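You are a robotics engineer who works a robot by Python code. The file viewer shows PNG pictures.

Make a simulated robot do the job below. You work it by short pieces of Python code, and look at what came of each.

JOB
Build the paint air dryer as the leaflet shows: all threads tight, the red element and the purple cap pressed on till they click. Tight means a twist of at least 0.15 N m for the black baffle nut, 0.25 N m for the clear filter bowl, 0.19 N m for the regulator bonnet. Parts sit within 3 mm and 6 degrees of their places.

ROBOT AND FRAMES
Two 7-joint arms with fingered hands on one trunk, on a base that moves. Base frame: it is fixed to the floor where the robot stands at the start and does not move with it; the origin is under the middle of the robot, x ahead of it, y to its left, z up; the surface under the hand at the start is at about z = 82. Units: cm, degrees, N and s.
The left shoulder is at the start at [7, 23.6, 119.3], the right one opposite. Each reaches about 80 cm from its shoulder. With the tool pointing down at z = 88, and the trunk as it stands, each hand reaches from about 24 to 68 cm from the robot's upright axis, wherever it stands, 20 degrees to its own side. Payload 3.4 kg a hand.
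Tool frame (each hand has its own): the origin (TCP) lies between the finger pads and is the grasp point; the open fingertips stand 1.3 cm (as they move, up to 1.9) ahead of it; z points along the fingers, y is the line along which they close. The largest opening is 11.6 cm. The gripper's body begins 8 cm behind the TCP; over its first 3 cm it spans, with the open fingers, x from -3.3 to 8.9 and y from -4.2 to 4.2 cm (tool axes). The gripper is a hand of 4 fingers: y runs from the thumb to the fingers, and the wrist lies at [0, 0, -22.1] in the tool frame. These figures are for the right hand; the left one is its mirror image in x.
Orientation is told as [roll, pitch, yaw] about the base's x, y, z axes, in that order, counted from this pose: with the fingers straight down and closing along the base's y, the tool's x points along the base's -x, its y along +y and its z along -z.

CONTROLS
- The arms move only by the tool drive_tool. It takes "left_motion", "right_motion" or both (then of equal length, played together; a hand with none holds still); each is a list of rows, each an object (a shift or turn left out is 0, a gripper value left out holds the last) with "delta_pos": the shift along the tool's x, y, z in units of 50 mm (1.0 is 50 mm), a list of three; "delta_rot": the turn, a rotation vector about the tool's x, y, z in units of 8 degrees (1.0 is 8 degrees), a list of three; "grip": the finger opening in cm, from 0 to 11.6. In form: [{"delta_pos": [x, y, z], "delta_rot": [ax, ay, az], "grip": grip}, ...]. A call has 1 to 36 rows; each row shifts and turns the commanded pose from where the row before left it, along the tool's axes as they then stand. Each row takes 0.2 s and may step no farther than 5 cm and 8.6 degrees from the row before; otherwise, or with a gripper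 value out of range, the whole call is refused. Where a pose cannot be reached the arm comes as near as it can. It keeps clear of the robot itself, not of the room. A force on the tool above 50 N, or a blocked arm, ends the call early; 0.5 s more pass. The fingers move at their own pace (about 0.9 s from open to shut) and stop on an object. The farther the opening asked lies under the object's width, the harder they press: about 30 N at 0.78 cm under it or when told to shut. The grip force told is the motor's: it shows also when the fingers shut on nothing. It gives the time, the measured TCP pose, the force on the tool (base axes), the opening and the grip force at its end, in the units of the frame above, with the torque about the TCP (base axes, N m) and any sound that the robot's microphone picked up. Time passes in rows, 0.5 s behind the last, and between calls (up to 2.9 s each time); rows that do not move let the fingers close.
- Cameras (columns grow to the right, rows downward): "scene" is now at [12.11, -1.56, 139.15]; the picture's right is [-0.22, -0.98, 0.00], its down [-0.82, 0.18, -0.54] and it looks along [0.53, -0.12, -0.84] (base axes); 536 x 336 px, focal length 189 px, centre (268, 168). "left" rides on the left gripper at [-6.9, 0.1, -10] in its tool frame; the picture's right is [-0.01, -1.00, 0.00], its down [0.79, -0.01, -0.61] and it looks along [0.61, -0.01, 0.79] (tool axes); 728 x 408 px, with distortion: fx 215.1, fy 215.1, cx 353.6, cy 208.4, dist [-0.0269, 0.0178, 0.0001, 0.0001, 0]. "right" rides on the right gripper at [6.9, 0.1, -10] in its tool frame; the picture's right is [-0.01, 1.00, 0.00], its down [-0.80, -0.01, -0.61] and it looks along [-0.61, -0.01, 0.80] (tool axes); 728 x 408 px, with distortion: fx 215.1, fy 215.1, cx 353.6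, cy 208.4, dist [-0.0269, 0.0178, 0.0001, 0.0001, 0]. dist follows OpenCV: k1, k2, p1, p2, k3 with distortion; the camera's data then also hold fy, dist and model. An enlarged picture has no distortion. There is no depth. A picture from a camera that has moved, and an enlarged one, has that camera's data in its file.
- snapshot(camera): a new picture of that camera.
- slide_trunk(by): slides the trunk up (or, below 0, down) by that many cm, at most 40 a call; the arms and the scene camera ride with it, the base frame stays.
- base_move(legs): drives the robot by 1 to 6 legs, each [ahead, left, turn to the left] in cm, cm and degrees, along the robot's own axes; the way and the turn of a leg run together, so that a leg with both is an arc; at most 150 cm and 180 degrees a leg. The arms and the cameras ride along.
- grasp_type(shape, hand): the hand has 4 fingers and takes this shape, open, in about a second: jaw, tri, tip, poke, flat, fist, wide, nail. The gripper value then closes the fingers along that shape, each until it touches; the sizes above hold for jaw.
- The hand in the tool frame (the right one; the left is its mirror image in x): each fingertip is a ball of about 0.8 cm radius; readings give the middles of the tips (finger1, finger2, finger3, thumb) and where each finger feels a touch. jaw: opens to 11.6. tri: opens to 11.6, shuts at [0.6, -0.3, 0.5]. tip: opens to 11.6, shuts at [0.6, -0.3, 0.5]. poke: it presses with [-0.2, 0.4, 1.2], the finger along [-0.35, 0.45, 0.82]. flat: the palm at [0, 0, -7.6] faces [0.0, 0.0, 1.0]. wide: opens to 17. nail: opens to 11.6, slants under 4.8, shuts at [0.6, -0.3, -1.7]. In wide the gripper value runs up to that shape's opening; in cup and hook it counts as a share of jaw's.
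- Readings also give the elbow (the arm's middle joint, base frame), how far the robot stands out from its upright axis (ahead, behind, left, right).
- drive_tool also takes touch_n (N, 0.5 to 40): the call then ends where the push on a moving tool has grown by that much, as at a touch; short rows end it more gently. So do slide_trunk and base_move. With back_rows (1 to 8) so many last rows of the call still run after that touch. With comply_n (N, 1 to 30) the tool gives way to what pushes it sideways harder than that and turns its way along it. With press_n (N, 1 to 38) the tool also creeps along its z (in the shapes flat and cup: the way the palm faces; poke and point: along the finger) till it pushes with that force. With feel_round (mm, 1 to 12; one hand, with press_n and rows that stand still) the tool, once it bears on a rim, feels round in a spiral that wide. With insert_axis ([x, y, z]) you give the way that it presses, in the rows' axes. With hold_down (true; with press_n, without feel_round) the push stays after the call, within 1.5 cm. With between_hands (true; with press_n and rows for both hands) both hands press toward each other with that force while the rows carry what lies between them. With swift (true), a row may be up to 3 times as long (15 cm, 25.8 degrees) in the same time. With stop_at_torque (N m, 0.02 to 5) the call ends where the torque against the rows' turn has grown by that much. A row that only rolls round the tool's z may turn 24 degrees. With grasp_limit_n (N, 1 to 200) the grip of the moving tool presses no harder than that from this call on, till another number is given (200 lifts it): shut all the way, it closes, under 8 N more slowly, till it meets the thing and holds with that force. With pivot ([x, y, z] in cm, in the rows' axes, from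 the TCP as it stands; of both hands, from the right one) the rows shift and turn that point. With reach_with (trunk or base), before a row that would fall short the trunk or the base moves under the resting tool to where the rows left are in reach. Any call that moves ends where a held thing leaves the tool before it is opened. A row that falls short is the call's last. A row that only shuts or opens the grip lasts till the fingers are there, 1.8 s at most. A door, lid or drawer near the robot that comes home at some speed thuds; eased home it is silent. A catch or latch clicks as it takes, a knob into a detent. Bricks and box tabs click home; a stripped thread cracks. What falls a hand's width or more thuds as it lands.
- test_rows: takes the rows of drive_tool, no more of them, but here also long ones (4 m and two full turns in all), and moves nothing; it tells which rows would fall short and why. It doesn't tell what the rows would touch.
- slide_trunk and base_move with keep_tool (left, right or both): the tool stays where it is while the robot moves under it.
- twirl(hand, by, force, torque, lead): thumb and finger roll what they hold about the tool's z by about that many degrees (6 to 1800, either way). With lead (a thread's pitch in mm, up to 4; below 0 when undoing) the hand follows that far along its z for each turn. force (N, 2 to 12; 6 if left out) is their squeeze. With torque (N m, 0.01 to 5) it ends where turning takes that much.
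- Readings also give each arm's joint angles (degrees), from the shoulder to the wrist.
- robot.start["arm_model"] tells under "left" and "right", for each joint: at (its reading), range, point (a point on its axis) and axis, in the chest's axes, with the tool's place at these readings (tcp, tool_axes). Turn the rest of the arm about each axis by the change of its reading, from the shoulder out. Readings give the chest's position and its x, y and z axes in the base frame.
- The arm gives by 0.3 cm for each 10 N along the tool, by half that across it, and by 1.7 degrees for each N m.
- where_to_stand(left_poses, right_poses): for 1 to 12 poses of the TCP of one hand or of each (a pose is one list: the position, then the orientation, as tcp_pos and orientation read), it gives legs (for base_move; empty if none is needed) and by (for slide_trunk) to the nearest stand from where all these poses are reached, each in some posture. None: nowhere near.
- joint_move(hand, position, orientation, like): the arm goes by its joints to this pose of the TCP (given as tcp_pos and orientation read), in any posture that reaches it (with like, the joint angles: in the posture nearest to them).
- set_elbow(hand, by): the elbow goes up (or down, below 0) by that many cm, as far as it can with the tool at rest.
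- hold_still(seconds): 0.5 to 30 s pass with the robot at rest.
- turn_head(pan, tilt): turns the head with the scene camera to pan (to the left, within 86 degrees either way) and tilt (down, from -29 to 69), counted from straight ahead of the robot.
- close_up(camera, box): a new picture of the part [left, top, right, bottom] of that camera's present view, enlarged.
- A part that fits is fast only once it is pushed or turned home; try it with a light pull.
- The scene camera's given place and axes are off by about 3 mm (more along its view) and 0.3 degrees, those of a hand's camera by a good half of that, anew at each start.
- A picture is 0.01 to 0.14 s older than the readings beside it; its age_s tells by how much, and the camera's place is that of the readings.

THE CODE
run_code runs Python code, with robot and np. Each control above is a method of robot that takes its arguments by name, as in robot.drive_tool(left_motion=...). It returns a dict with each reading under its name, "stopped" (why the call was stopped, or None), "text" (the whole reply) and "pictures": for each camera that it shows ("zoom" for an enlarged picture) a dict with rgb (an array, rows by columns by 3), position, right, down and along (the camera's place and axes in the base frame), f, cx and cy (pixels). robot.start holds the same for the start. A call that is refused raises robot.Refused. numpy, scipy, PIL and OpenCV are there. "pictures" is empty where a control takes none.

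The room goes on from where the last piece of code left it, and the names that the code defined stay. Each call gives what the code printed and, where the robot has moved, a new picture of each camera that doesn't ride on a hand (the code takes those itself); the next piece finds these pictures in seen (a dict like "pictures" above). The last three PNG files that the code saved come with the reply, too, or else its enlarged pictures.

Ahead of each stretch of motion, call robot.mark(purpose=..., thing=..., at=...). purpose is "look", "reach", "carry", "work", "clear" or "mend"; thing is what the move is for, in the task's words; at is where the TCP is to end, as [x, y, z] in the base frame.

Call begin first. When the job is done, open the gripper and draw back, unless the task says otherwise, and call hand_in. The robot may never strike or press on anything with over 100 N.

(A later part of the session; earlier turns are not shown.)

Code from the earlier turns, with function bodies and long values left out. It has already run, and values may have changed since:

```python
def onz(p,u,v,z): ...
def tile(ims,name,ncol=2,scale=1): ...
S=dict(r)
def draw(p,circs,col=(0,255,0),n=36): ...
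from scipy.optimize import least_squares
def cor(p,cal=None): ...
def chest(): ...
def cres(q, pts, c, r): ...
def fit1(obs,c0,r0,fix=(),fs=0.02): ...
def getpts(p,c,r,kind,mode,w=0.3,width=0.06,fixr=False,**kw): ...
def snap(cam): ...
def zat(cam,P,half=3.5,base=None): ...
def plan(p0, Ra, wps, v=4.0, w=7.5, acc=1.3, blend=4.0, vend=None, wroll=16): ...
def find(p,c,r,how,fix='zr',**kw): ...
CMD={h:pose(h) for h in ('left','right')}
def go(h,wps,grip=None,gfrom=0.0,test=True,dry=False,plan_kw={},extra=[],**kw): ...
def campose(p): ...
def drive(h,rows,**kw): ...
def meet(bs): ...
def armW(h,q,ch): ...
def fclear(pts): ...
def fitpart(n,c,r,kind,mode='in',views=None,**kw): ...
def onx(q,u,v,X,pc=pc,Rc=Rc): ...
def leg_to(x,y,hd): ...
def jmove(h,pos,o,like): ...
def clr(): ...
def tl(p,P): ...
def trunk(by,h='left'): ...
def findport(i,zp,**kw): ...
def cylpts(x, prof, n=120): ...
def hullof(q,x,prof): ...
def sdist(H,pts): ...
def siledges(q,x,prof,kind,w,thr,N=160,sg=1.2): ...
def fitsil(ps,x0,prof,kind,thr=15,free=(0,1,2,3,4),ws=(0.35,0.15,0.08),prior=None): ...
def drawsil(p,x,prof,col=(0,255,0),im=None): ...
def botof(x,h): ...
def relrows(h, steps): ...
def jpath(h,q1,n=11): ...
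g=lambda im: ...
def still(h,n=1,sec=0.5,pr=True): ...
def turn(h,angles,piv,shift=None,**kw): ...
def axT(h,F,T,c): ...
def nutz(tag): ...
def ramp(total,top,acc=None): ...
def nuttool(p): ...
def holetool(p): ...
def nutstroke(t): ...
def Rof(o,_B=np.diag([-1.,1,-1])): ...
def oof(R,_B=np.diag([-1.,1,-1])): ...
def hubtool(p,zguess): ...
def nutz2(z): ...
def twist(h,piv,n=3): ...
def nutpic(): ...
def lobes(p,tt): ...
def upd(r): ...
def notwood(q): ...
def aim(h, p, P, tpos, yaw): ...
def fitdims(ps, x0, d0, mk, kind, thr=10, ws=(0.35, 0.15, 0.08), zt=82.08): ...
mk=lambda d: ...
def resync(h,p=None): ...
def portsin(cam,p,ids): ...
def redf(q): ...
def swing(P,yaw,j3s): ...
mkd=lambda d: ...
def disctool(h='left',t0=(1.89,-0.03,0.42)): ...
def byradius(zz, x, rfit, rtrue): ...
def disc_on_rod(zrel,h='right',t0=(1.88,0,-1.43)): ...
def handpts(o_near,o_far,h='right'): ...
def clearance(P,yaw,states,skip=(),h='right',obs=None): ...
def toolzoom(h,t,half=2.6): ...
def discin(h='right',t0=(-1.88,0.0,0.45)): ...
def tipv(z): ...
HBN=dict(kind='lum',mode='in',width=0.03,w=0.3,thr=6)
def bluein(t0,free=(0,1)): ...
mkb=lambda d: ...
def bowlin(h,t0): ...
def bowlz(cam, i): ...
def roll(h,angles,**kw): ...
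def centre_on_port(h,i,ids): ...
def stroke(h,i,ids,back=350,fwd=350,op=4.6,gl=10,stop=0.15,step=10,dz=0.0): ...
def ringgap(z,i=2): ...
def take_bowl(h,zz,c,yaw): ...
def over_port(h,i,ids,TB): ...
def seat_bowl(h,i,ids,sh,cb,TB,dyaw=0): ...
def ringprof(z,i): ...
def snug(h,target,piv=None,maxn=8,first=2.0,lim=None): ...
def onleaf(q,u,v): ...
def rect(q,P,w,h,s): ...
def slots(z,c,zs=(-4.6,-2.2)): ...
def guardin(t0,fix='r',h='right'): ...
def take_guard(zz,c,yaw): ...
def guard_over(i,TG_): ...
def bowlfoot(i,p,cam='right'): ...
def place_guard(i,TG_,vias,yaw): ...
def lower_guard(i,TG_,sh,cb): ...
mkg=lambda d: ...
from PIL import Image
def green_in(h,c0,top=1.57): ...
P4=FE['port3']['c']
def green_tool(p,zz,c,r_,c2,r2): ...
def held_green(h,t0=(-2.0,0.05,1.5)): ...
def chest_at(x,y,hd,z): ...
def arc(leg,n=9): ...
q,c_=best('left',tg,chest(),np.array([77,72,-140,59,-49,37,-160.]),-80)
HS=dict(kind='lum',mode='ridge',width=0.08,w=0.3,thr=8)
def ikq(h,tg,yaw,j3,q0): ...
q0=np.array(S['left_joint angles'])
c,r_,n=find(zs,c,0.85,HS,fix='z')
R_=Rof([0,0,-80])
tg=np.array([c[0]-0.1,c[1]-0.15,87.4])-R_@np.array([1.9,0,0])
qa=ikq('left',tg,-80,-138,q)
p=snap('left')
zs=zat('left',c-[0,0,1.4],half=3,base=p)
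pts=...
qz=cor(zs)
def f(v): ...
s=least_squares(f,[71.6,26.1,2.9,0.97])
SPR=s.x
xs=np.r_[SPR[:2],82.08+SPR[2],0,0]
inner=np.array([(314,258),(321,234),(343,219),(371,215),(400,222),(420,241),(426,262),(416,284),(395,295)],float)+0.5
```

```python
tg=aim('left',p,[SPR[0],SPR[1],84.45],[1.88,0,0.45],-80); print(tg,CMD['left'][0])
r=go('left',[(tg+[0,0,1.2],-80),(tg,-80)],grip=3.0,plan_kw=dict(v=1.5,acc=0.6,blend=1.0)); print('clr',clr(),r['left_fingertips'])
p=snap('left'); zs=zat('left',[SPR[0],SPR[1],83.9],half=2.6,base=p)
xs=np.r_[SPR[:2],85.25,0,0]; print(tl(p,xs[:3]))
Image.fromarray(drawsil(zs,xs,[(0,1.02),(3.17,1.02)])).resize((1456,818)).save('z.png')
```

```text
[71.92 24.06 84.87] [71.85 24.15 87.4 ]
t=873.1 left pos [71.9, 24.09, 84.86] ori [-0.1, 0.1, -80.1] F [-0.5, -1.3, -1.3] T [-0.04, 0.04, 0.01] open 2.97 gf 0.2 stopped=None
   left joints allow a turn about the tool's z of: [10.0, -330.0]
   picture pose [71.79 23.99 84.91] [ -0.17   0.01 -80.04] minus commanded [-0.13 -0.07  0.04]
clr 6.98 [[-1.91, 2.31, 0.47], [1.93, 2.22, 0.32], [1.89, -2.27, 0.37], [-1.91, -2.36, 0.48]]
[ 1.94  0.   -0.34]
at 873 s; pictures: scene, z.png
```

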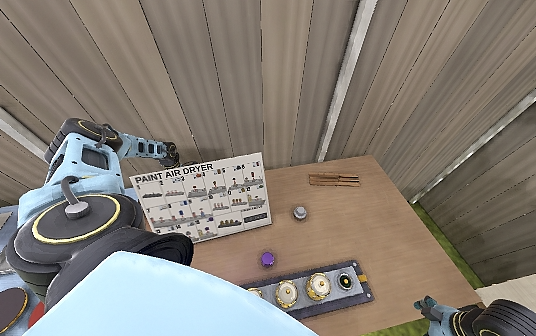

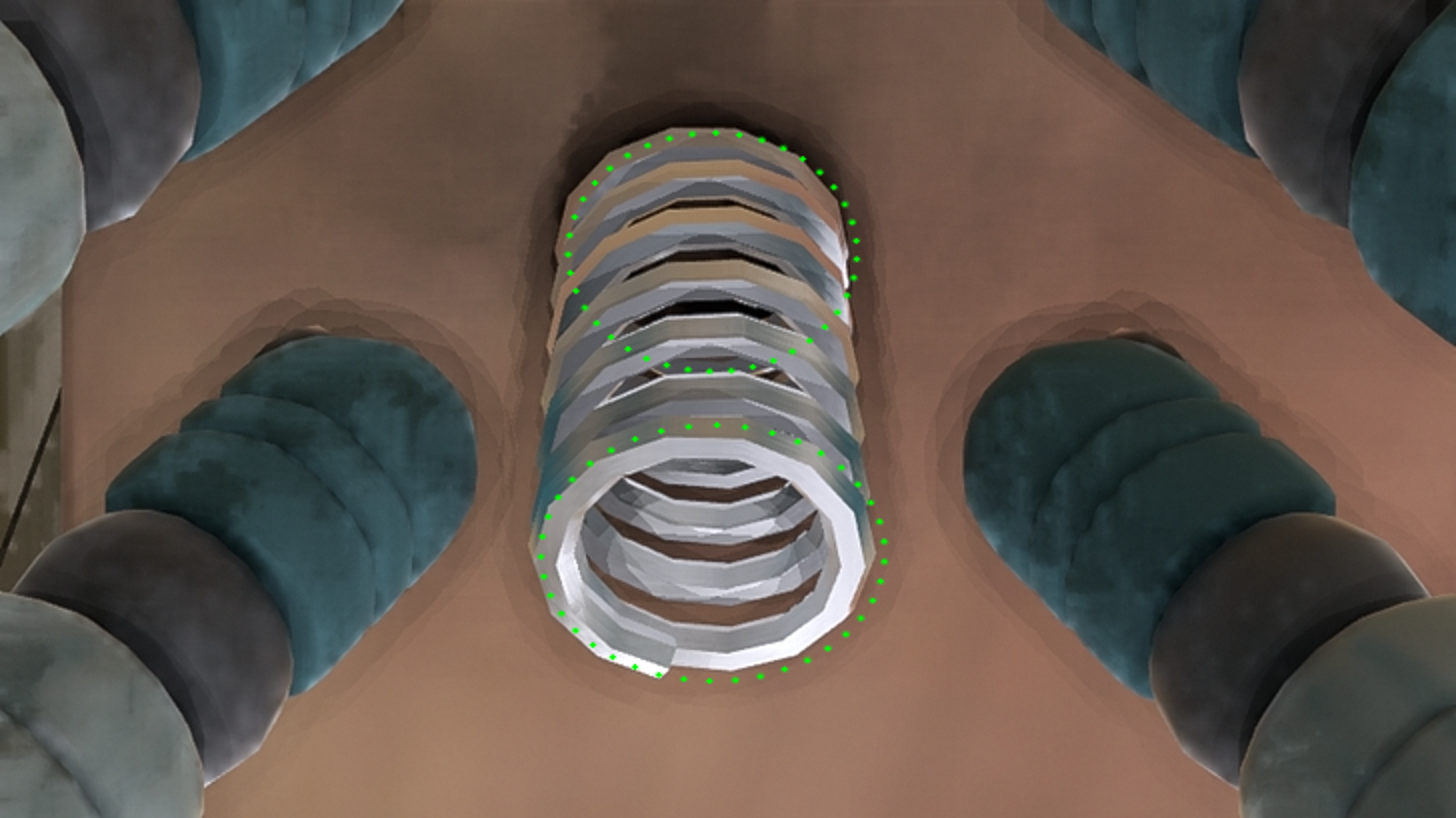

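```python
r=drive('left',[{'delta_pos':[0,0.1/5,0],'grip':2.5},{'grip':0.8}],grasp_limit_n=6); print(r['left_fingertips'])
p=snap('left'); zs=zat('left',[SPR[0],SPR[1],83.9],half=2.6,base=p)
print(tl(p,xs[:3]))
Image.fromarray(drawsil(zs,xs,[(0,1.02),(3.17,1.02)])).resize((1456,818)).save('z.png')
```

```text
t=878.7 left pos [72.1, 23.94, 84.84] ori [-0.1, 0.1, -80.1] F [-0.6, 0.0, 0.6] T [0.02, -0.01, -0.01] open 1.26 gf 6.3 stopped=None
   left_touch: [-, [1.81, 1.0, 0.4], [1.96, -0.96, 0.36], -]
   left joints allow a turn about the tool's z of: [10.0, -330.0]
   measured-commanded [ 0.08 -0.14 -0.03]
   picture pose [71.93 24.07 84.93] [ -0.24  -0.03 -80.  ] minus commanded [-0.09 -0.01  0.06]
[[-1.9, 0.6, 0.18], [1.91, 1.66, 0.42], [1.91, -1.54, 0.33], [-1.81, -0.79, 0.15]]
[ 1.88 -0.14 -0.32]
at 879 s; pictures: scene, z.png
```

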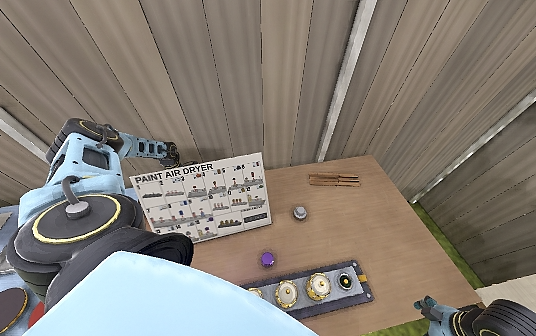

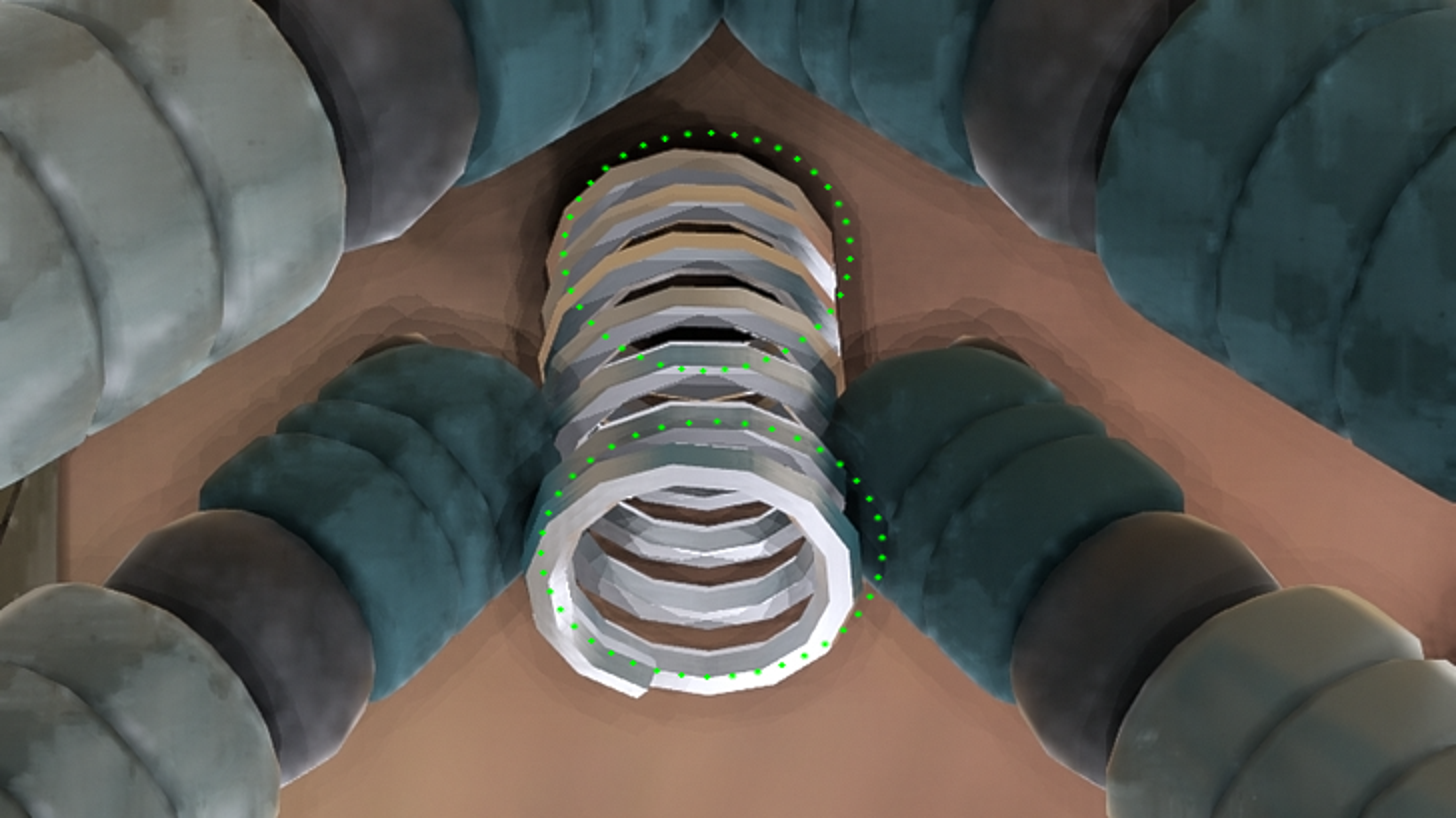

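```python
pts=np.array([(560,212),(605,170),(675,149),(747,154),(802,187),(832,235),(546,275),(541,350),(838,300),(843,380),(527,585),(545,640),(590,675),(640,696),(712,695),(777,686),(830,650),(860,590)],float)/2+0.25
qz=cor(zs); pc,Rc=campose(p)
def f(v): return sdist(hullof(qz,np.r_[v[:3],v[3],v[4]],[(0,1.02),(3.17,1.02)]),pts)
s=least_squares(lambda v:np.r_[f(v),v[3:]*0.2],xs); print(s.x,np.round(s.fun,1)); print('top',tl(p,s.x[:3]),'bottom',tl(p,botof(s.x,3.17)))
p0=CMD['left'][0]
T=np.array([P4[0],P4[1],92.5])-Rof([0,0,-90])@np.array([2.0,0,0]); print(T)
WP=[(p0+[0,0,29.7],-80),((54,-1,114.5),-90),((34,-24,101),-90),((26.5,-30.6,94.5),-90),(T,-90)]
go('left',WP,dry=True,plan_kw=dict(v=4.4,acc=0.9,blend=7))
path=plan(*CMD['left'],WP,v=4.4,acc=0.9,blend=7); print(np.round([a for a,b in path],1))
```

```text
[71.5  26.3  85.17 -5.24 -1.01] [ 0.3 -0.4 -0.8  0.6  0.1  0.6  0.5  0.5  0.4 -0.4 -0.4  0.1 -0.4  1.1 -1.7  1.  -0.4 -0.1 -1.  -0.2]
top [ 2.27 -0.04 -0.24] bottom [ 1.98 -0.02  2.91]
[ 23.05 -30.93  92.5 ]
30 every row is in reach
[[ 72.   24.1  85.6]
 [ 72.   24.1  87.2]
 [ 72.   24.1  89.6]
 [ 72.   24.1  92.9]
 [ 72.   24.1  97.1]
 [ 72.   24.1 101.4]
 [ 72.   24.1 105.7]
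 [ 71.9  23.9 109.8]
 [ 71.1  22.8 112.7]
 [ 69.5  20.6 114.2]
 [ 67.2  17.3 114.6]
 [ 64.6  13.8 114.5]
 [ 62.1  10.3 114.5]
 [ 59.6   6.8 114.5]
 [ 57.1   3.3 114.5]
 [ 54.6  -0.  114. ]
 [ 52.   -3.2 113. ]
 [ 49.4  -6.2 111.4]
 [ 46.9  -9.2 109.7]
 [ 44.3 -12.2 107.9]
 [ 41.7 -15.2 106.2]
 [ 39.1 -18.1 104.4]
 [ 36.5 -21.1 102.7]
 [ 33.9 -23.9 100.7]
 [ 31.2 -26.4  98.6]
 [ 28.7 -28.7  96.4]
 [ 26.6 -30.3  94.7]
 [ 24.8 -30.8  93.5]
 [ 23.6 -30.9  92.8]
 [ 23.1 -30.9  92.5]]
at 879 s; pictures: scene
```

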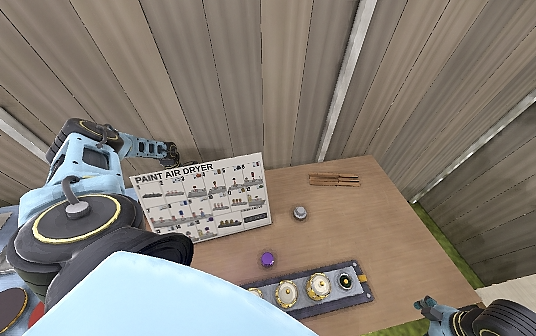

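```python
za=toolzoom('left',[1.95,0,1.2],2.6)
robot.mark(purpose='carry',thing='spring',at=[float(T[0]),float(T[1]),90.2])
r=drive('left',relrows('left',[[0,0,0.7],[0,0,0.9]])); print(r['left_fingertips'])
zb=toolzoom('left',[1.95,0,1.2],2.6)
print(za['cx'],za['cy'],za['f'],zb['cx'],zb['cy'],zb['f'])
tile([za,zb],'z.png',1)
```

```text
t=879.6 left pos [71.93, 24.05, 86.36] ori [0.0, 0.1, -80.1] F [0.3, 0.5, -0.6] T [-0.01, 0.0, -0.01] open 1.26 gf 6.0 stopped=None
   left_touch: [-, [1.84, 1.0, 0.42], [1.93, -1.05, 0.4], -]
   left joints allow a turn about the tool's z of: [20.0, -330.0]
   measured-commanded [-0.09 -0.03 -0.11]
   picture pose [71.82 24.14 86.41] [ -0.19   0.08 -80.03] minus commanded [-0.2   0.06 -0.06]
[[-1.9, 0.6, 0.18], [1.91, 1.66, 0.42], [1.91, -1.54, 0.33], [-1.81, -0.79, 0.15]]
361.7 195.9 1114.4 361.7 195.9 1114.4
at 880 s; pictures: scene, z.png
```

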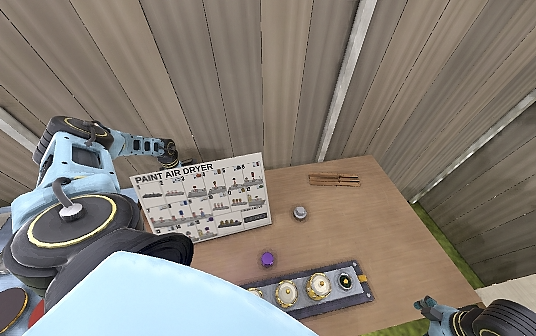

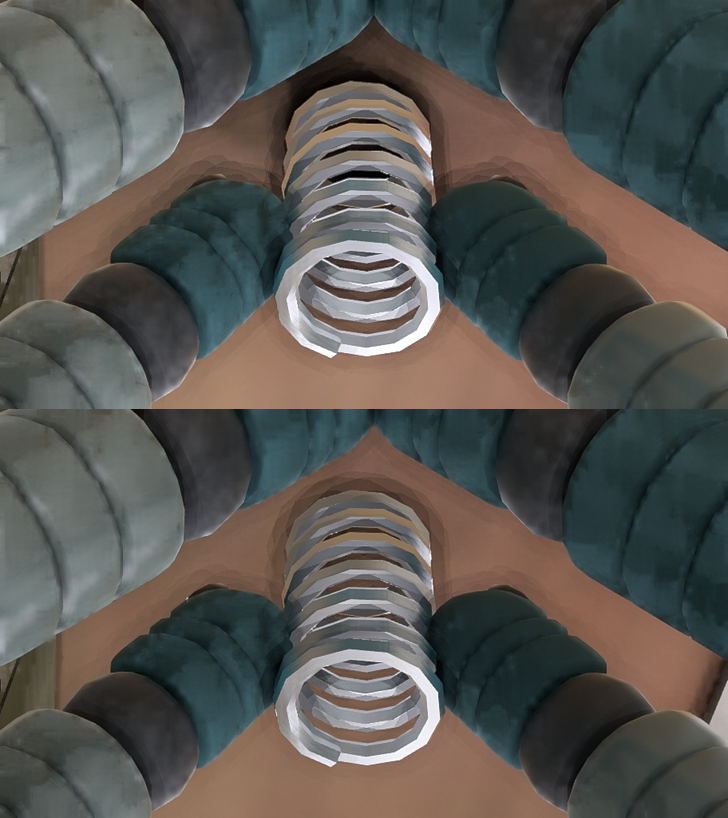

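```python
p0=CMD['left'][0]; T=np.array([P4[0],P4[1],92.3])-Rof([0,0,-90])@np.array([2.05,0,0])
WP=[((p0[0],p0[1],114.6),-80),((54,-1,114.5),-90),((34,-24,101),-90),((26.5,-30.7,94.8),-90),(T,-90)]
r=go('left',WP,plan_kw=dict(v=4.2,acc=0.9,blend=7))
p=snap('left'); zb=toolzoom('left',[1.95,0,1.2],2.6); zz=zat('left',P4+[0,0,1.2],half=3.2,base=p)
pc4,n=findport(3,zz); print('port',pc4,n,'tool',tl(p,pc4))
zr=zat('right',P4+[0,0,1.5],half=3.5)
tile([zb,draw(cor(zz),[(pc4,1.92)],col=(255,0,0)),zr],'z.png',1)
```

```text
t=886.6 left pos [22.97, -30.96, 92.28] ori [0.1, 0.1, -89.9] F [0.2, 0.2, 0.0] T [-0.01, -0.02, 0.0] open 1.25 gf 6.1 stopped=None
   left_touch: [-, [1.83, 1.04, 0.44], [1.91, -0.88, 0.39], -]
   left joints allow a turn about the tool's z of: [120.0, -240.0]
   picture pose [ 22.84 -31.    92.21] [ -0.05   0.1  -89.82] minus commanded [-0.22 -0.02 -0.09]
port [ 23.06 -28.88  88.27] 29 tool [2.12 0.24 3.94]
at 887 s; pictures: scene, z.png
```

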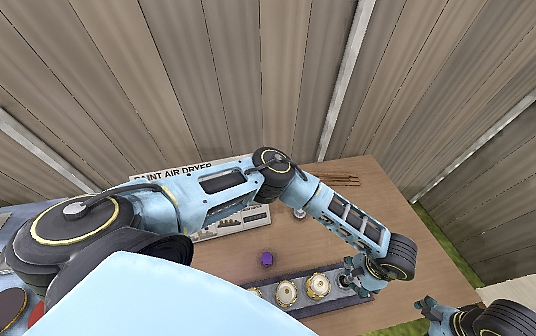

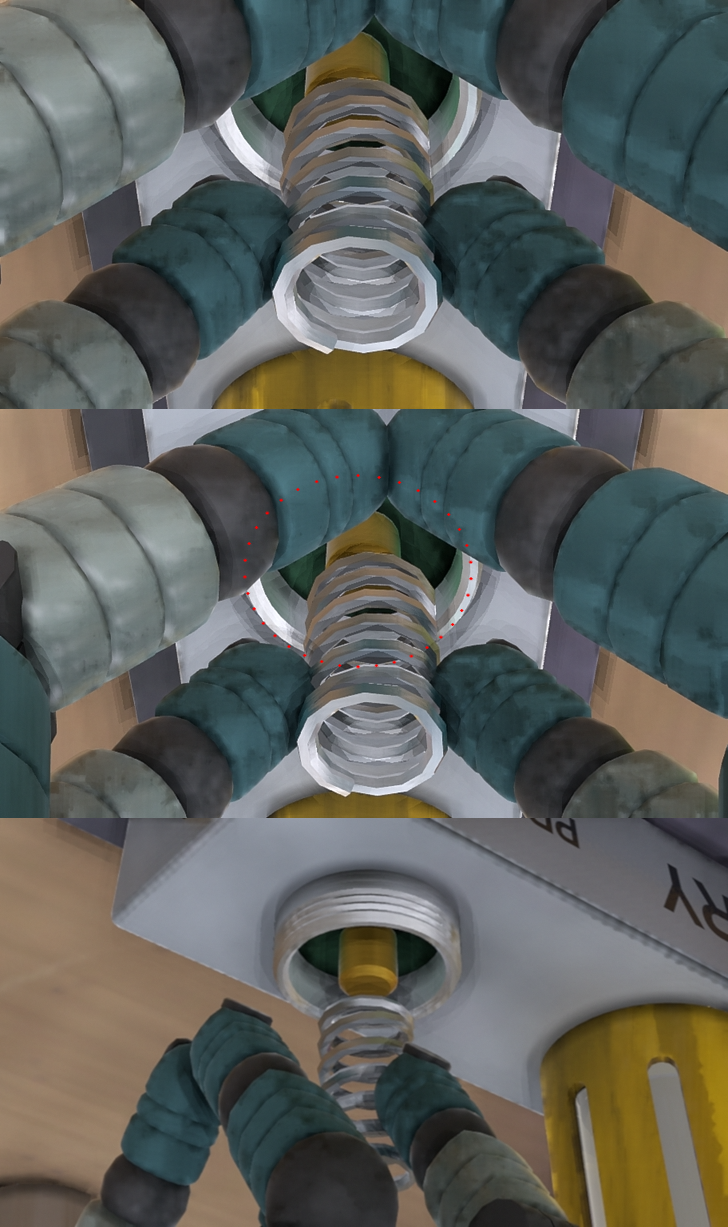

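```python
pr=snap('right'); zr=zat('right',P4+[0,0,1.3],half=2.2,base=pr)
zl=zat('left',P4+[0,0,1.5],half=2.4,base=p)
pr4,n=findport(3,zat('right',P4,3.0,base=pr)); print('port in right',pr4,n)
Image.fromarray(zr['rgb']).resize((1456,818),Image.LANCZOS).save('r.png'); Image.fromarray(zl['rgb']).resize((1456,818),Image.LANCZOS).save('l.png')
```

```text
port in right [ 22.91 -28.9   88.27] 53
at 887 s; pictures: r.png, l.png
```

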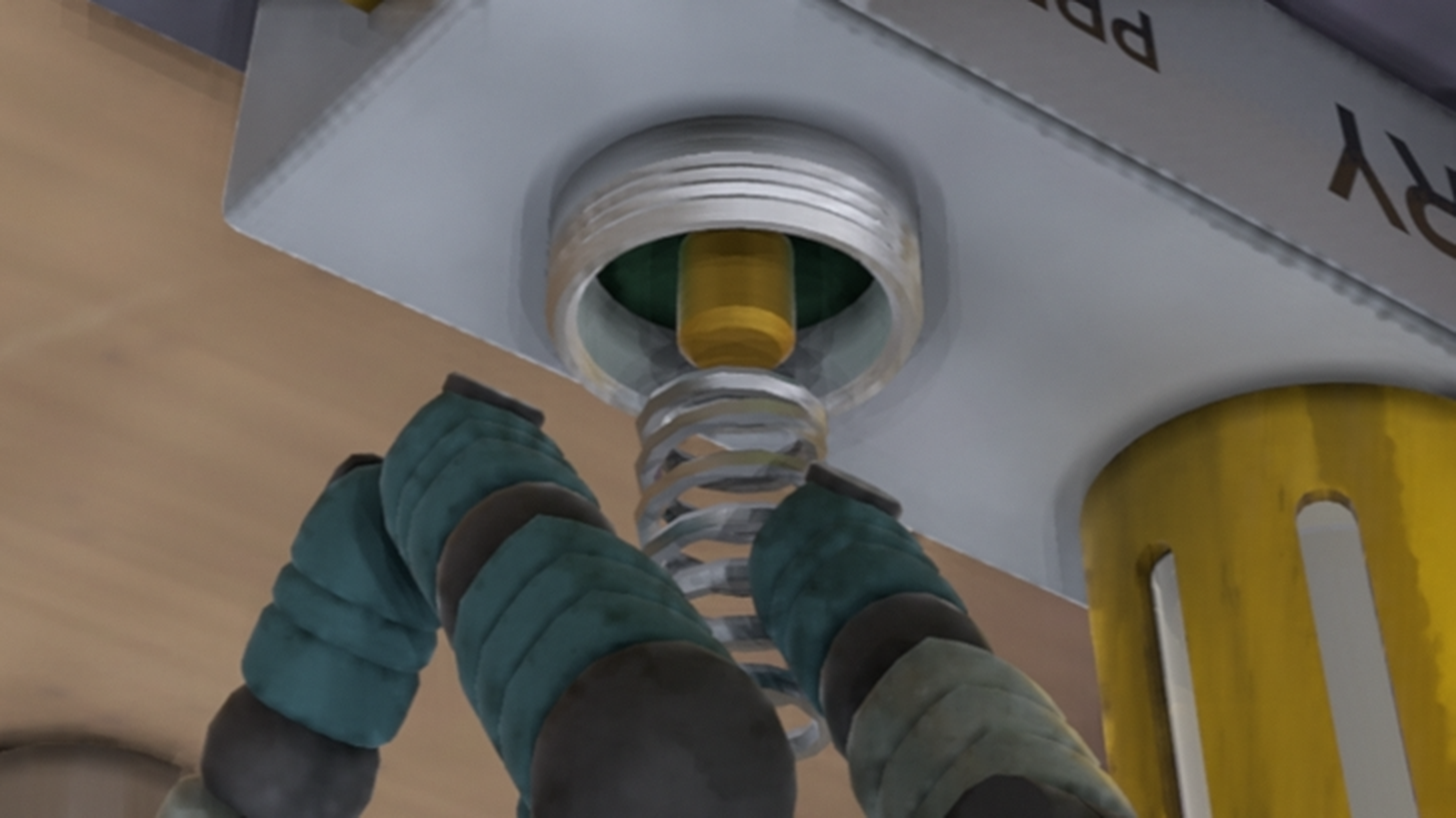

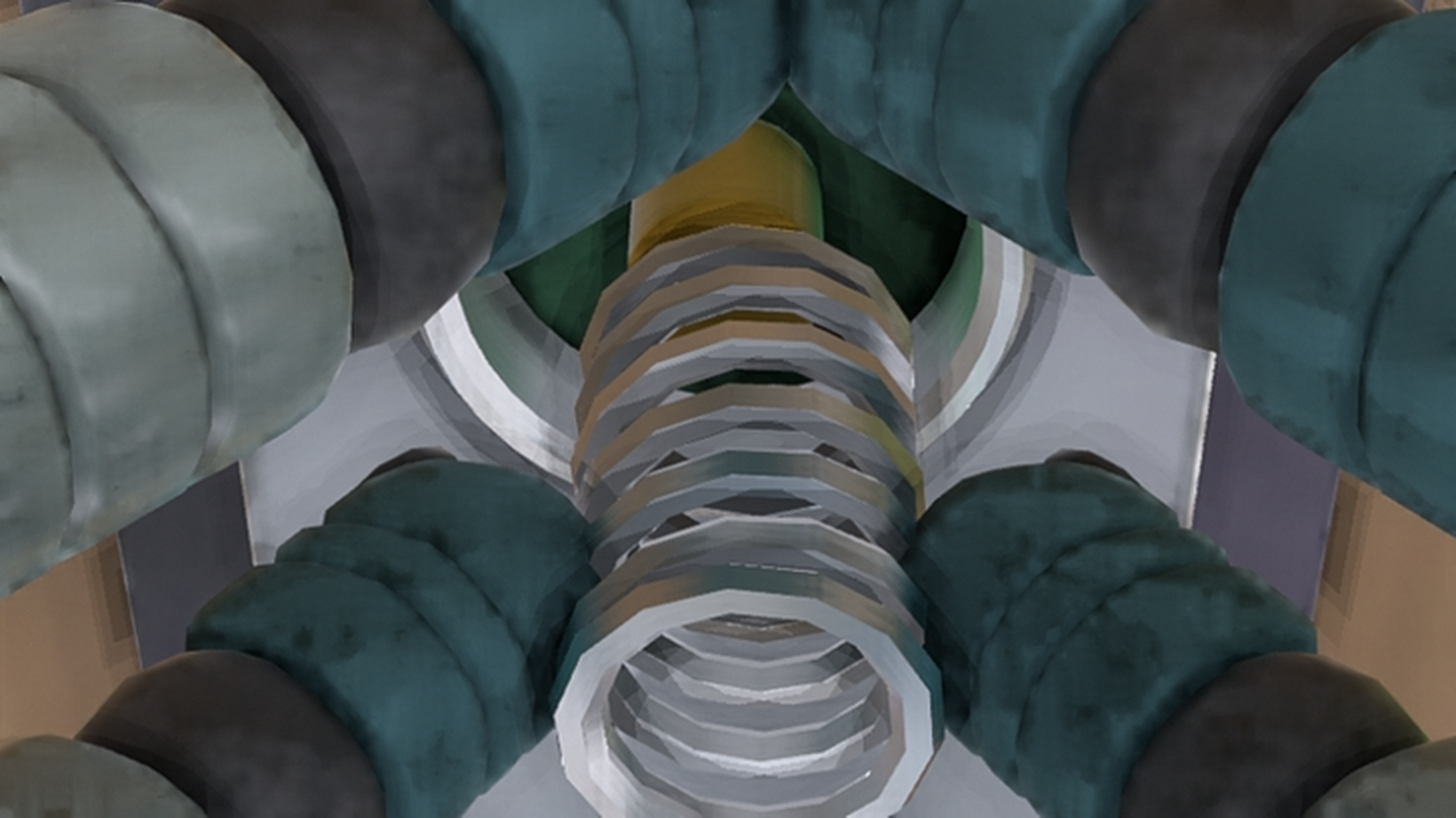

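```python
ql_=cor(zl); qr_=cor(zr)
a=onz(ql_,726/2,275/2,88.55); b=onz(ql_,746.5/2,350/2,89.3); print('left: stem',a,'spring',b,b-a)
a2=onz(qr_,736.5/2,338/2,88.55); b2=onz(qr_,732.5/2,425/2,89.3); print('right: stem',a2,'spring',b2,b2-a2)
n1=np.array(ql_['right'][:2]); d=(a2-qr_['position'])[:2]; n2=np.array([-d[1],d[0]])/np.linalg.norm(d)
off=np.linalg.solve(np.array([n1,n2]),[(b-a)[:2]@n1,(b2-a2)[:2]@n2]); print('offset',off)
r=drive('left',relrows('left',[[-off[0],-off[1]*0.85,-0.3],[0,0,-0.15]]))
p=snap('left'); pr=snap('right'); zr=zat('right',P4+[0,0,1.3],half=2.2,base=pr); zl=zat('left',P4+[0,0,1.5],half=2.4,base=p)
tile([zr,zl],'z.png',1,scale=1.5)
```

```text
left: stem [ 22.97 -29.19  88.55] spring [ 22.84 -29.12  89.3 ] [-0.13  0.07  0.75]
right: stem [ 22.82 -29.1   88.55] spring [ 23.21 -28.85  89.3 ] [0.39 0.25 0.75]
offset [-0.13 -0.16]
t=887.4 left pos [23.09, -30.81, 91.78] ori [0.2, 0.2, -89.9] F [-0.1, -0.4, -0.4] T [-0.01, 0.01, 0.0] open 1.25 gf 5.5 stopped=None
   left_touch: [-, [1.73, 1.0, 0.42], [1.88, -0.91, 0.44], -]
   left joints allow a turn about the tool's z of: [120.0, -240.0]
   measured-commanded [-0.09  0.04 -0.07]
   picture pose [ 23.01 -30.83  91.99] [ -0.08   0.15 -89.9 ] minus commanded [-0.17  0.01  0.14]
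at 887 s; pictures: scene, z.png
```

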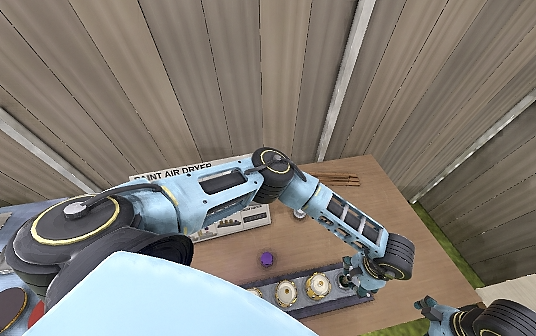

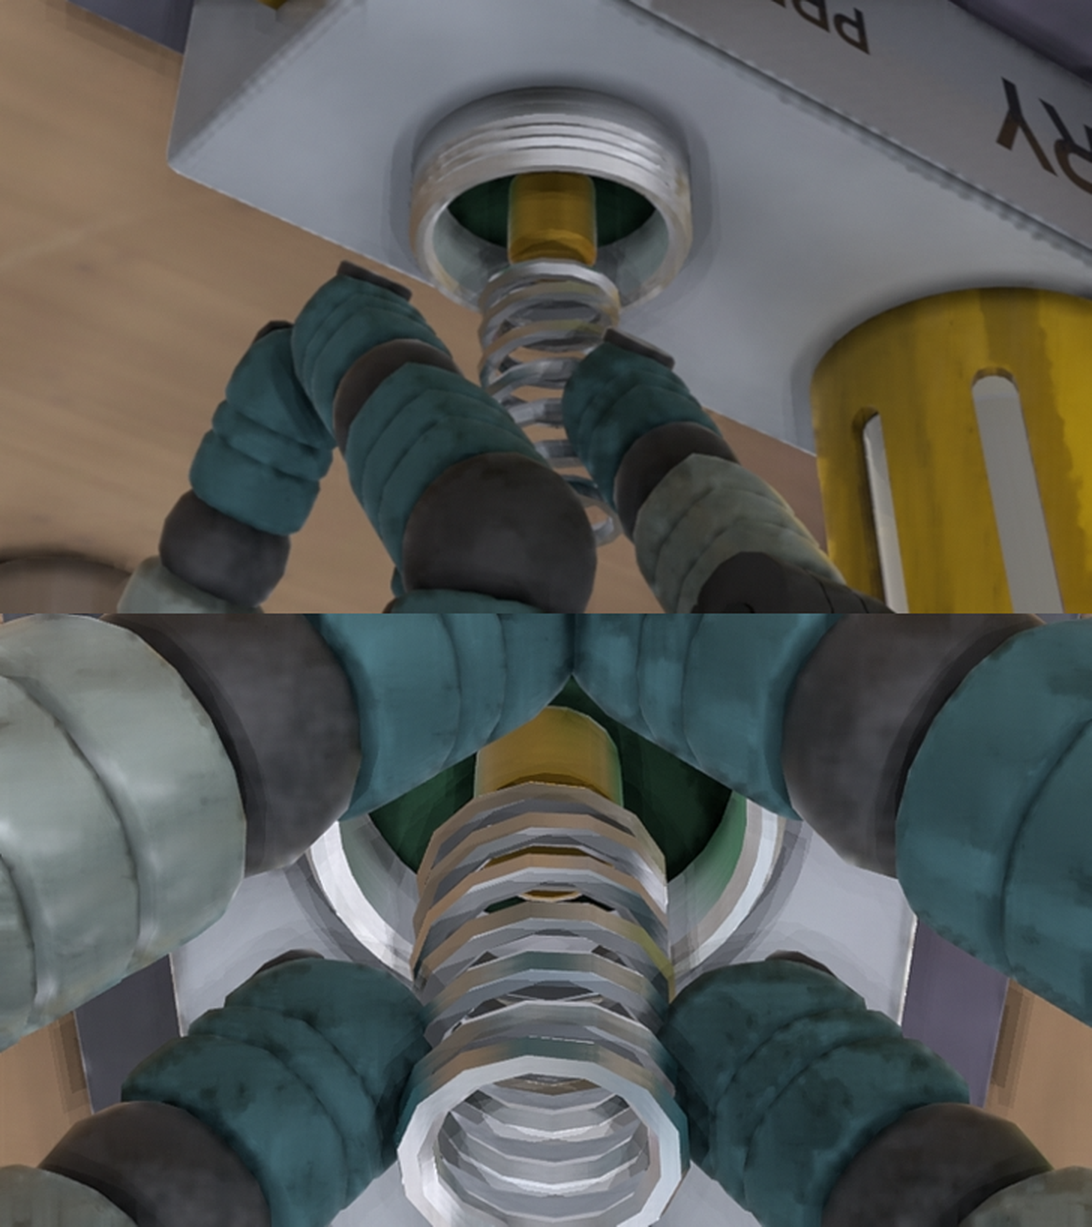

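```python
r=drive('left',relrows('left',[[-0.04,0,-0.25],[0,0,-0.3],[0,0,-0.3],[0,0,-0.3],[0,0,-0.2],[0,0,-0.15],[0,0,-0.12],[0,0,-0.1]]),touch_n=2.5)
p=snap('left'); pr=snap('right'); zr=zat('right',P4+[0,0,0.8],half=2.2,base=pr); zl=zat('left',P4+[0,0,0.6],half=2.4,base=p)
tile([zr,zl],'z.png',1,scale=1.5)
```

```text
t=889.4 left pos [23.27, -30.77, 90.21] ori [0.0, 0.2, -89.8] F [-0.9, -0.7, -0.3] T [0.0, 0.0, -0.01] open 1.25 gf 6.1 stopped=None
   left_touch: [-, [1.8, 0.97, 0.35], [1.93, -0.85, 0.45], -]
   left joints allow a turn about the tool's z of: [120.0, -240.0]
   measured-commanded [0.13 0.08 0.08]
   picture pose [ 22.99 -30.92  90.15] [ -0.15   0.05 -89.9 ] minus commanded [-0.15 -0.07  0.02]
at 890 s; pictures: scene, z.png
```

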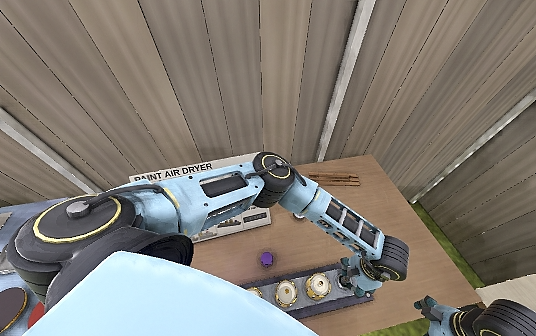

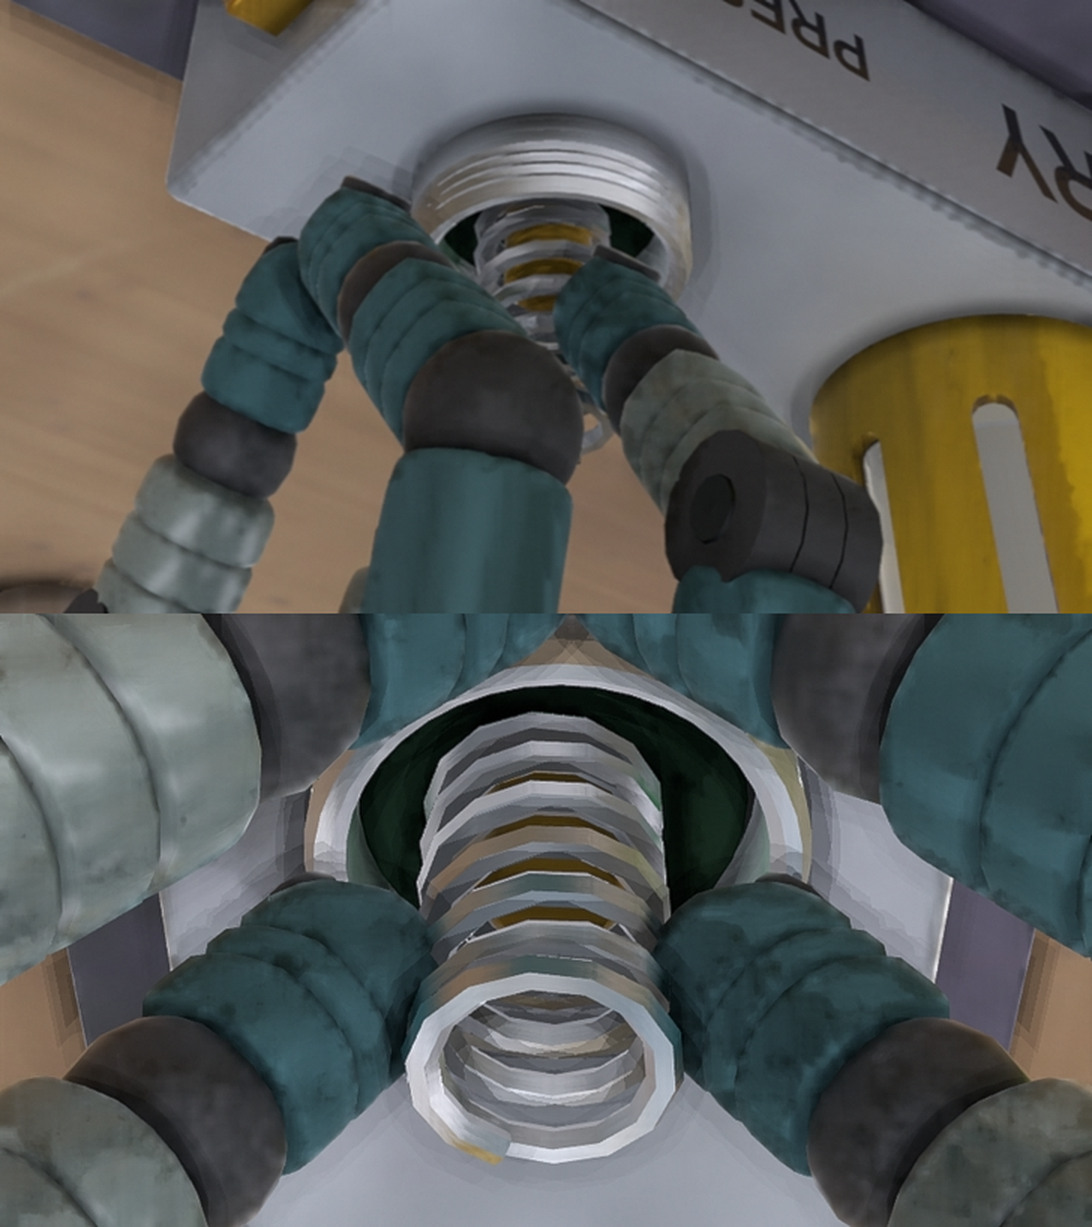

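```python
robot.mark(purpose='clear',thing='spring',at=[float(a) for a in CMD['left'][0]+[0,0,3]])
r=drive('left',relrows('left',[[-0.08,0,-0.05]])+[{'grip':3.0}])
p0=CMD['left'][0]
robot.mark(purpose='reach',thing='regulator bonnet',at=[49.73,-23.2,86.25])
WP=[(p0+[0,0,4.0],-90),((33,-29,95),-50),((49.73,-23.2,92.5),30),((49.73,-23.2,89.3),30)]
r=go('left',WP,grip=3.0,plan_kw=dict(v=3.6,w=8.4,acc=1.0,blend=3))
p=snap('left'); pr=snap('right'); zr=zat('right',P4+[0,0,0.8],half=2.6,base=pr); zl=zat('left',[49.73,-23.2,84.5],half=3.8,base=p)
tile([zr,zl],'z.png',1,scale=1.5)
```

```text
t=890.6 left pos [23.18, -30.94, 90.12] ori [0.0, 0.2, -90.0] F [-0.8, 0.2, 0.2] T [0.0, 0.01, -0.03] open 2.93 gf 0.0 stopped=None
   left joints allow a turn about the tool's z of: [120.0, -240.0]
   measured-commanded [ 0.12 -0.09  0.04]
   picture pose [ 23.13 -30.83  90.16] [ -0.05   0.07 -89.88] minus commanded [0.06 0.02 0.08]
t=895.2 left pos [49.74, -23.1, 89.38] ori [-0.1, -0.1, 30.1] F [0.1, 0.2, -0.6] T [0.02, -0.01, -0.04] open 3.00 gf 0.1 stopped=None
   left joints allow a turn about the tool's z of: [210.0, -140.0]
   measured-commanded [0.01 0.1  0.08]
   picture pose [ 49.71 -23.23  89.21] [-0.2  -0.12 30.21] minus commanded [-0.02 -0.03 -0.09]
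at 895 s; pictures: scene, z.png
```

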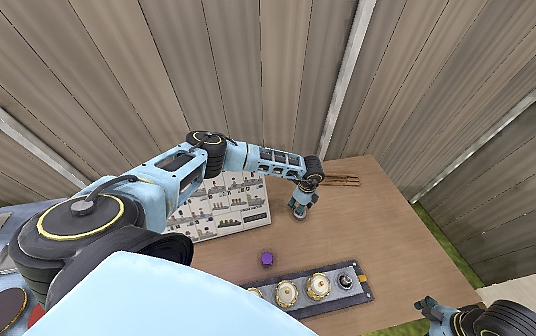

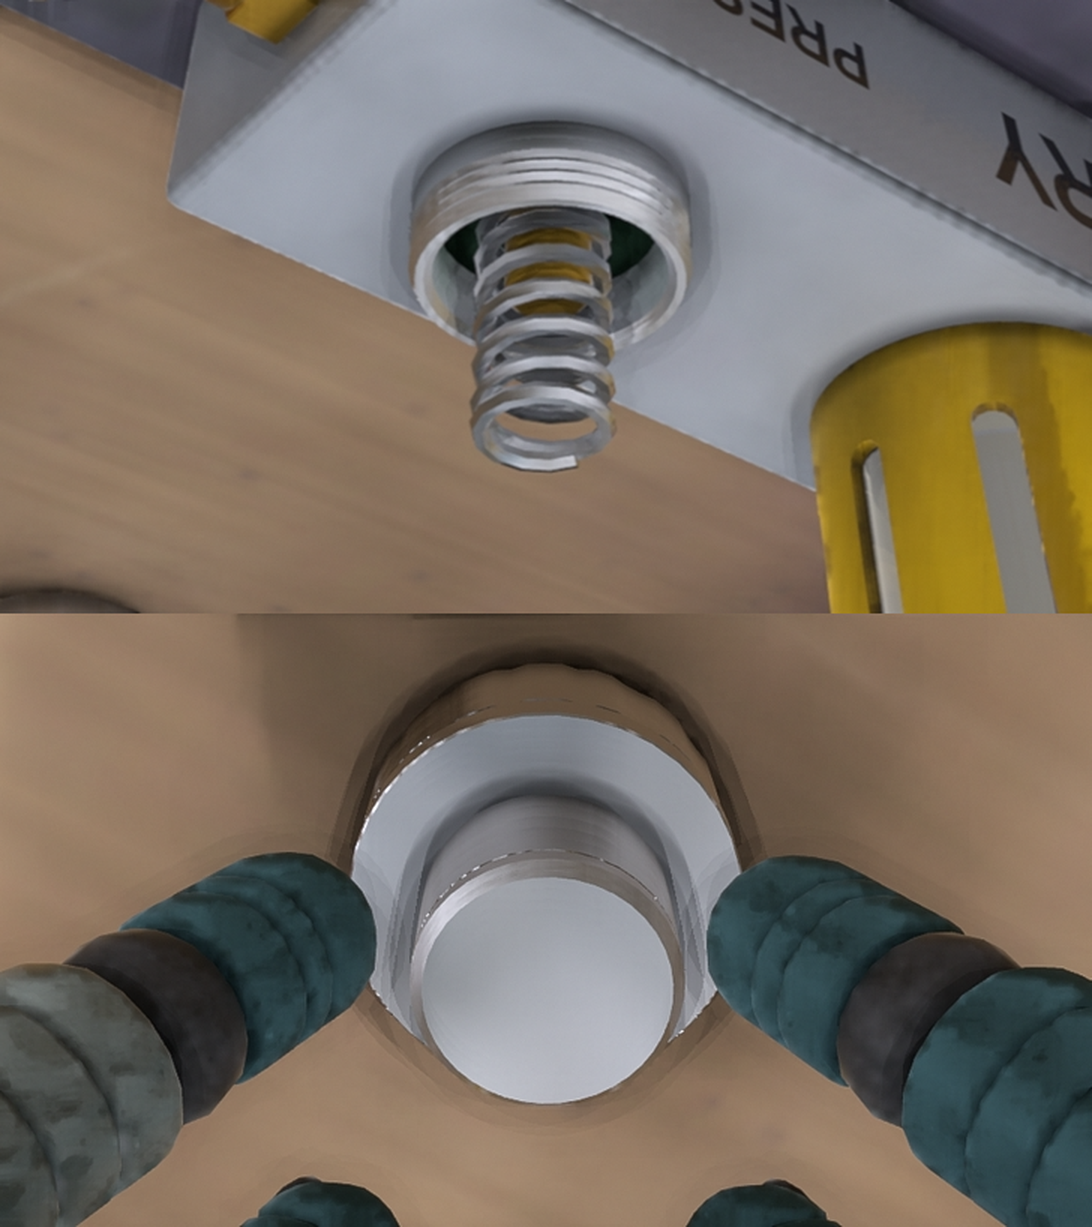

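```python
cb,rb,n=find(zl,np.array([49.73,-23.2,86.41]),1.45,HBN,fix='z'); print('top',cb,rb,n,'tool',tl(p,cb))
# shoulder edge, with the same axis
q_=cor(zl)
def ring_z(pts,c):
    pts=np.array(pts,float)/1.5+0.33
    s=least_squares(lambda v:cres(q_,pts,np.r_[c[:2],v[0]],v[1]),[84.5,2.4]); return s.x,np.round(s.fun,2)
sh=[(545,715-614),(460,735-614),(400,778-614),(365,835-614),(630,732-614),(690,773-614),(725,825-614),(385,1005-614),(705,1000-614)]
print('shoulder',ring_z(sh,cb))
nb=[(545,796-614),(480,815-614),(440,850-614),(610,813-614),(650,850-614)]
print('neck foot',ring_z(nb,cb))
bt=[(545,663-614),(470,682-614),(420,715-614),(620,680-614),(675,715-614)]
print('bottom',ring_z(bt,cb))
OB={'guard3':[(23.05,-19.43,2.96,93.95),(23.05,-19.43,2.4,95.3),(23.05,-19.43,0.7,97.2)]}
for name,z,ops in (('base',89.55,(3.5,4.4)),('neck',91.2,(1.0,2.4))):
    for o in ops: print(name,o,min(clearance((P4[0],P4[1],z),yw,[(o,o)],h='left',obs=OB) for yw in range(0,360,5)))
Image.fromarray(draw(q_,[(cb,rb)])).save('z.png')
```

```text
top [ 49.82 -23.29  86.41] 1.4418175507090893 74 tool [-0.06 -0.09  2.8 ]
shoulder (array([84.18,  2.5 ]), array([ 0.  , -0.01, -0.01, -0.02,  0.01,  0.01,  0.01,  0.03, -0.02]))
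neck foot (array([84.33,  1.59]), array([ 0.01, -0.01,  0.01, -0.  , -0.01]))
bottom (array([82.18,  2.55]), array([ 0.02, -0.02, -0.02,  0.  ,  0.02]))
base 3.5 (0.56, 'guard3')
base 4.4 (0.32, 'guard3')
neck 1.0 (1.81, 'guard3')
neck 2.4 (1.45, 'guard3')
at 895 s; pictures: z.png
```

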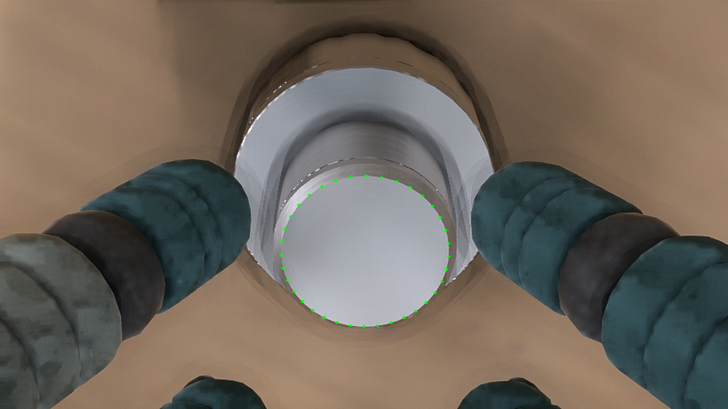

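```python
tg=aim('left',p,[cb[0],cb[1],85.6],[0,0,0.45],30); print(tg)
r=go('left',[(tg+[0,0,1.5],30),(tg,30)],grip=2.3,plan_kw=dict(v=1.6,acc=0.6,blend=1.0))
def bon_in(h='left',t0=(0,0,-0.36),half=3.0):
    p=snap(h); pc,Rc=campose(p); c=pc+Rc@np.array(t0,float); zz=zat(h,c-[0,0,0.8],half=half,base=p)
    c2,r2,n=find(zz,c,1.443,HBN,fix='z'); b=byradius(zz,c2,r2,1.443); print('   bonnet top',b,'r',round(r2,3),n,'tool',tl(p,b)); return p,zz,c2,r2,b
p,zz,c2,r2,b=bon_in()
Image.fromarray(draw(cor(zz),[(c2,r2)])).save('z.png')
```

```text
[ 49.84 -23.25  86.14]
t=896.4 left pos [49.81, -23.27, 86.17] ori [-0.1, -0.1, 30.1] F [0.3, -0.2, -0.3] T [0.02, 0.02, 0.04] open 2.31 gf 0.2 stopped=None
   left joints allow a turn about the tool's z of: [210.0, -140.0]
   picture pose [ 49.86 -23.35  86.12] [-0.19 -0.15 30.07] minus commanded [ 0.02 -0.09 -0.02]
   bonnet top [ 49.92 -23.35  86.41] r 1.433 85 tool [-0.05 -0.03 -0.29]
at 896 s; pictures: scene, z.png
```

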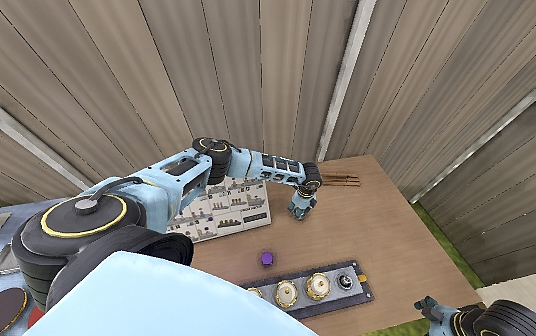

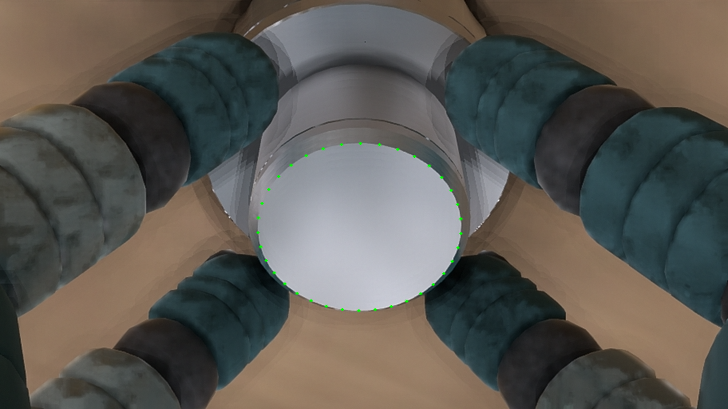

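```python
r=drive('left',[{'grip':0.0}],grasp_limit_n=9); print(r['left_fingertips'])
p,zz,c2,r2,b=bon_in()
Image.fromarray(draw(cor(zz),[(c2,r2)])).save('z.png')
```

```text
t=897.6 left pos [49.9, -23.32, 85.99] ori [-0.1, -0.1, 30.1] F [-0.3, -0.3, -0.1] T [-0.01, 0.0, 0.0] open 1.00 gf 8.6 stopped=None
   left_mean force: [0.04, -0.12, -0.08]
   left_touch: [[-1.37, 0.79, 0.37], [1.36, 0.67, 0.29], [1.27, -0.77, 0.35], [-1.5, -0.77, 0.3]]
   left joints allow a turn about the tool's z of: [210.0, -140.0]
   measured-commanded [ 0.06 -0.07 -0.15]
   picture pose [ 49.86 -23.31  86.06] [-0.18 -0.19 30.05] minus commanded [ 0.02 -0.05 -0.09]
[[-1.88, 0.99, 0.42], [1.92, 1.03, 0.37], [2.01, -0.99, 0.32], [-1.9, -1.09, 0.25]]
   bonnet top [ 49.89 -23.35  86.47] r 1.451 82 tool [-0.01 -0.05 -0.41]
at 898 s; pictures: scene, z.png
```

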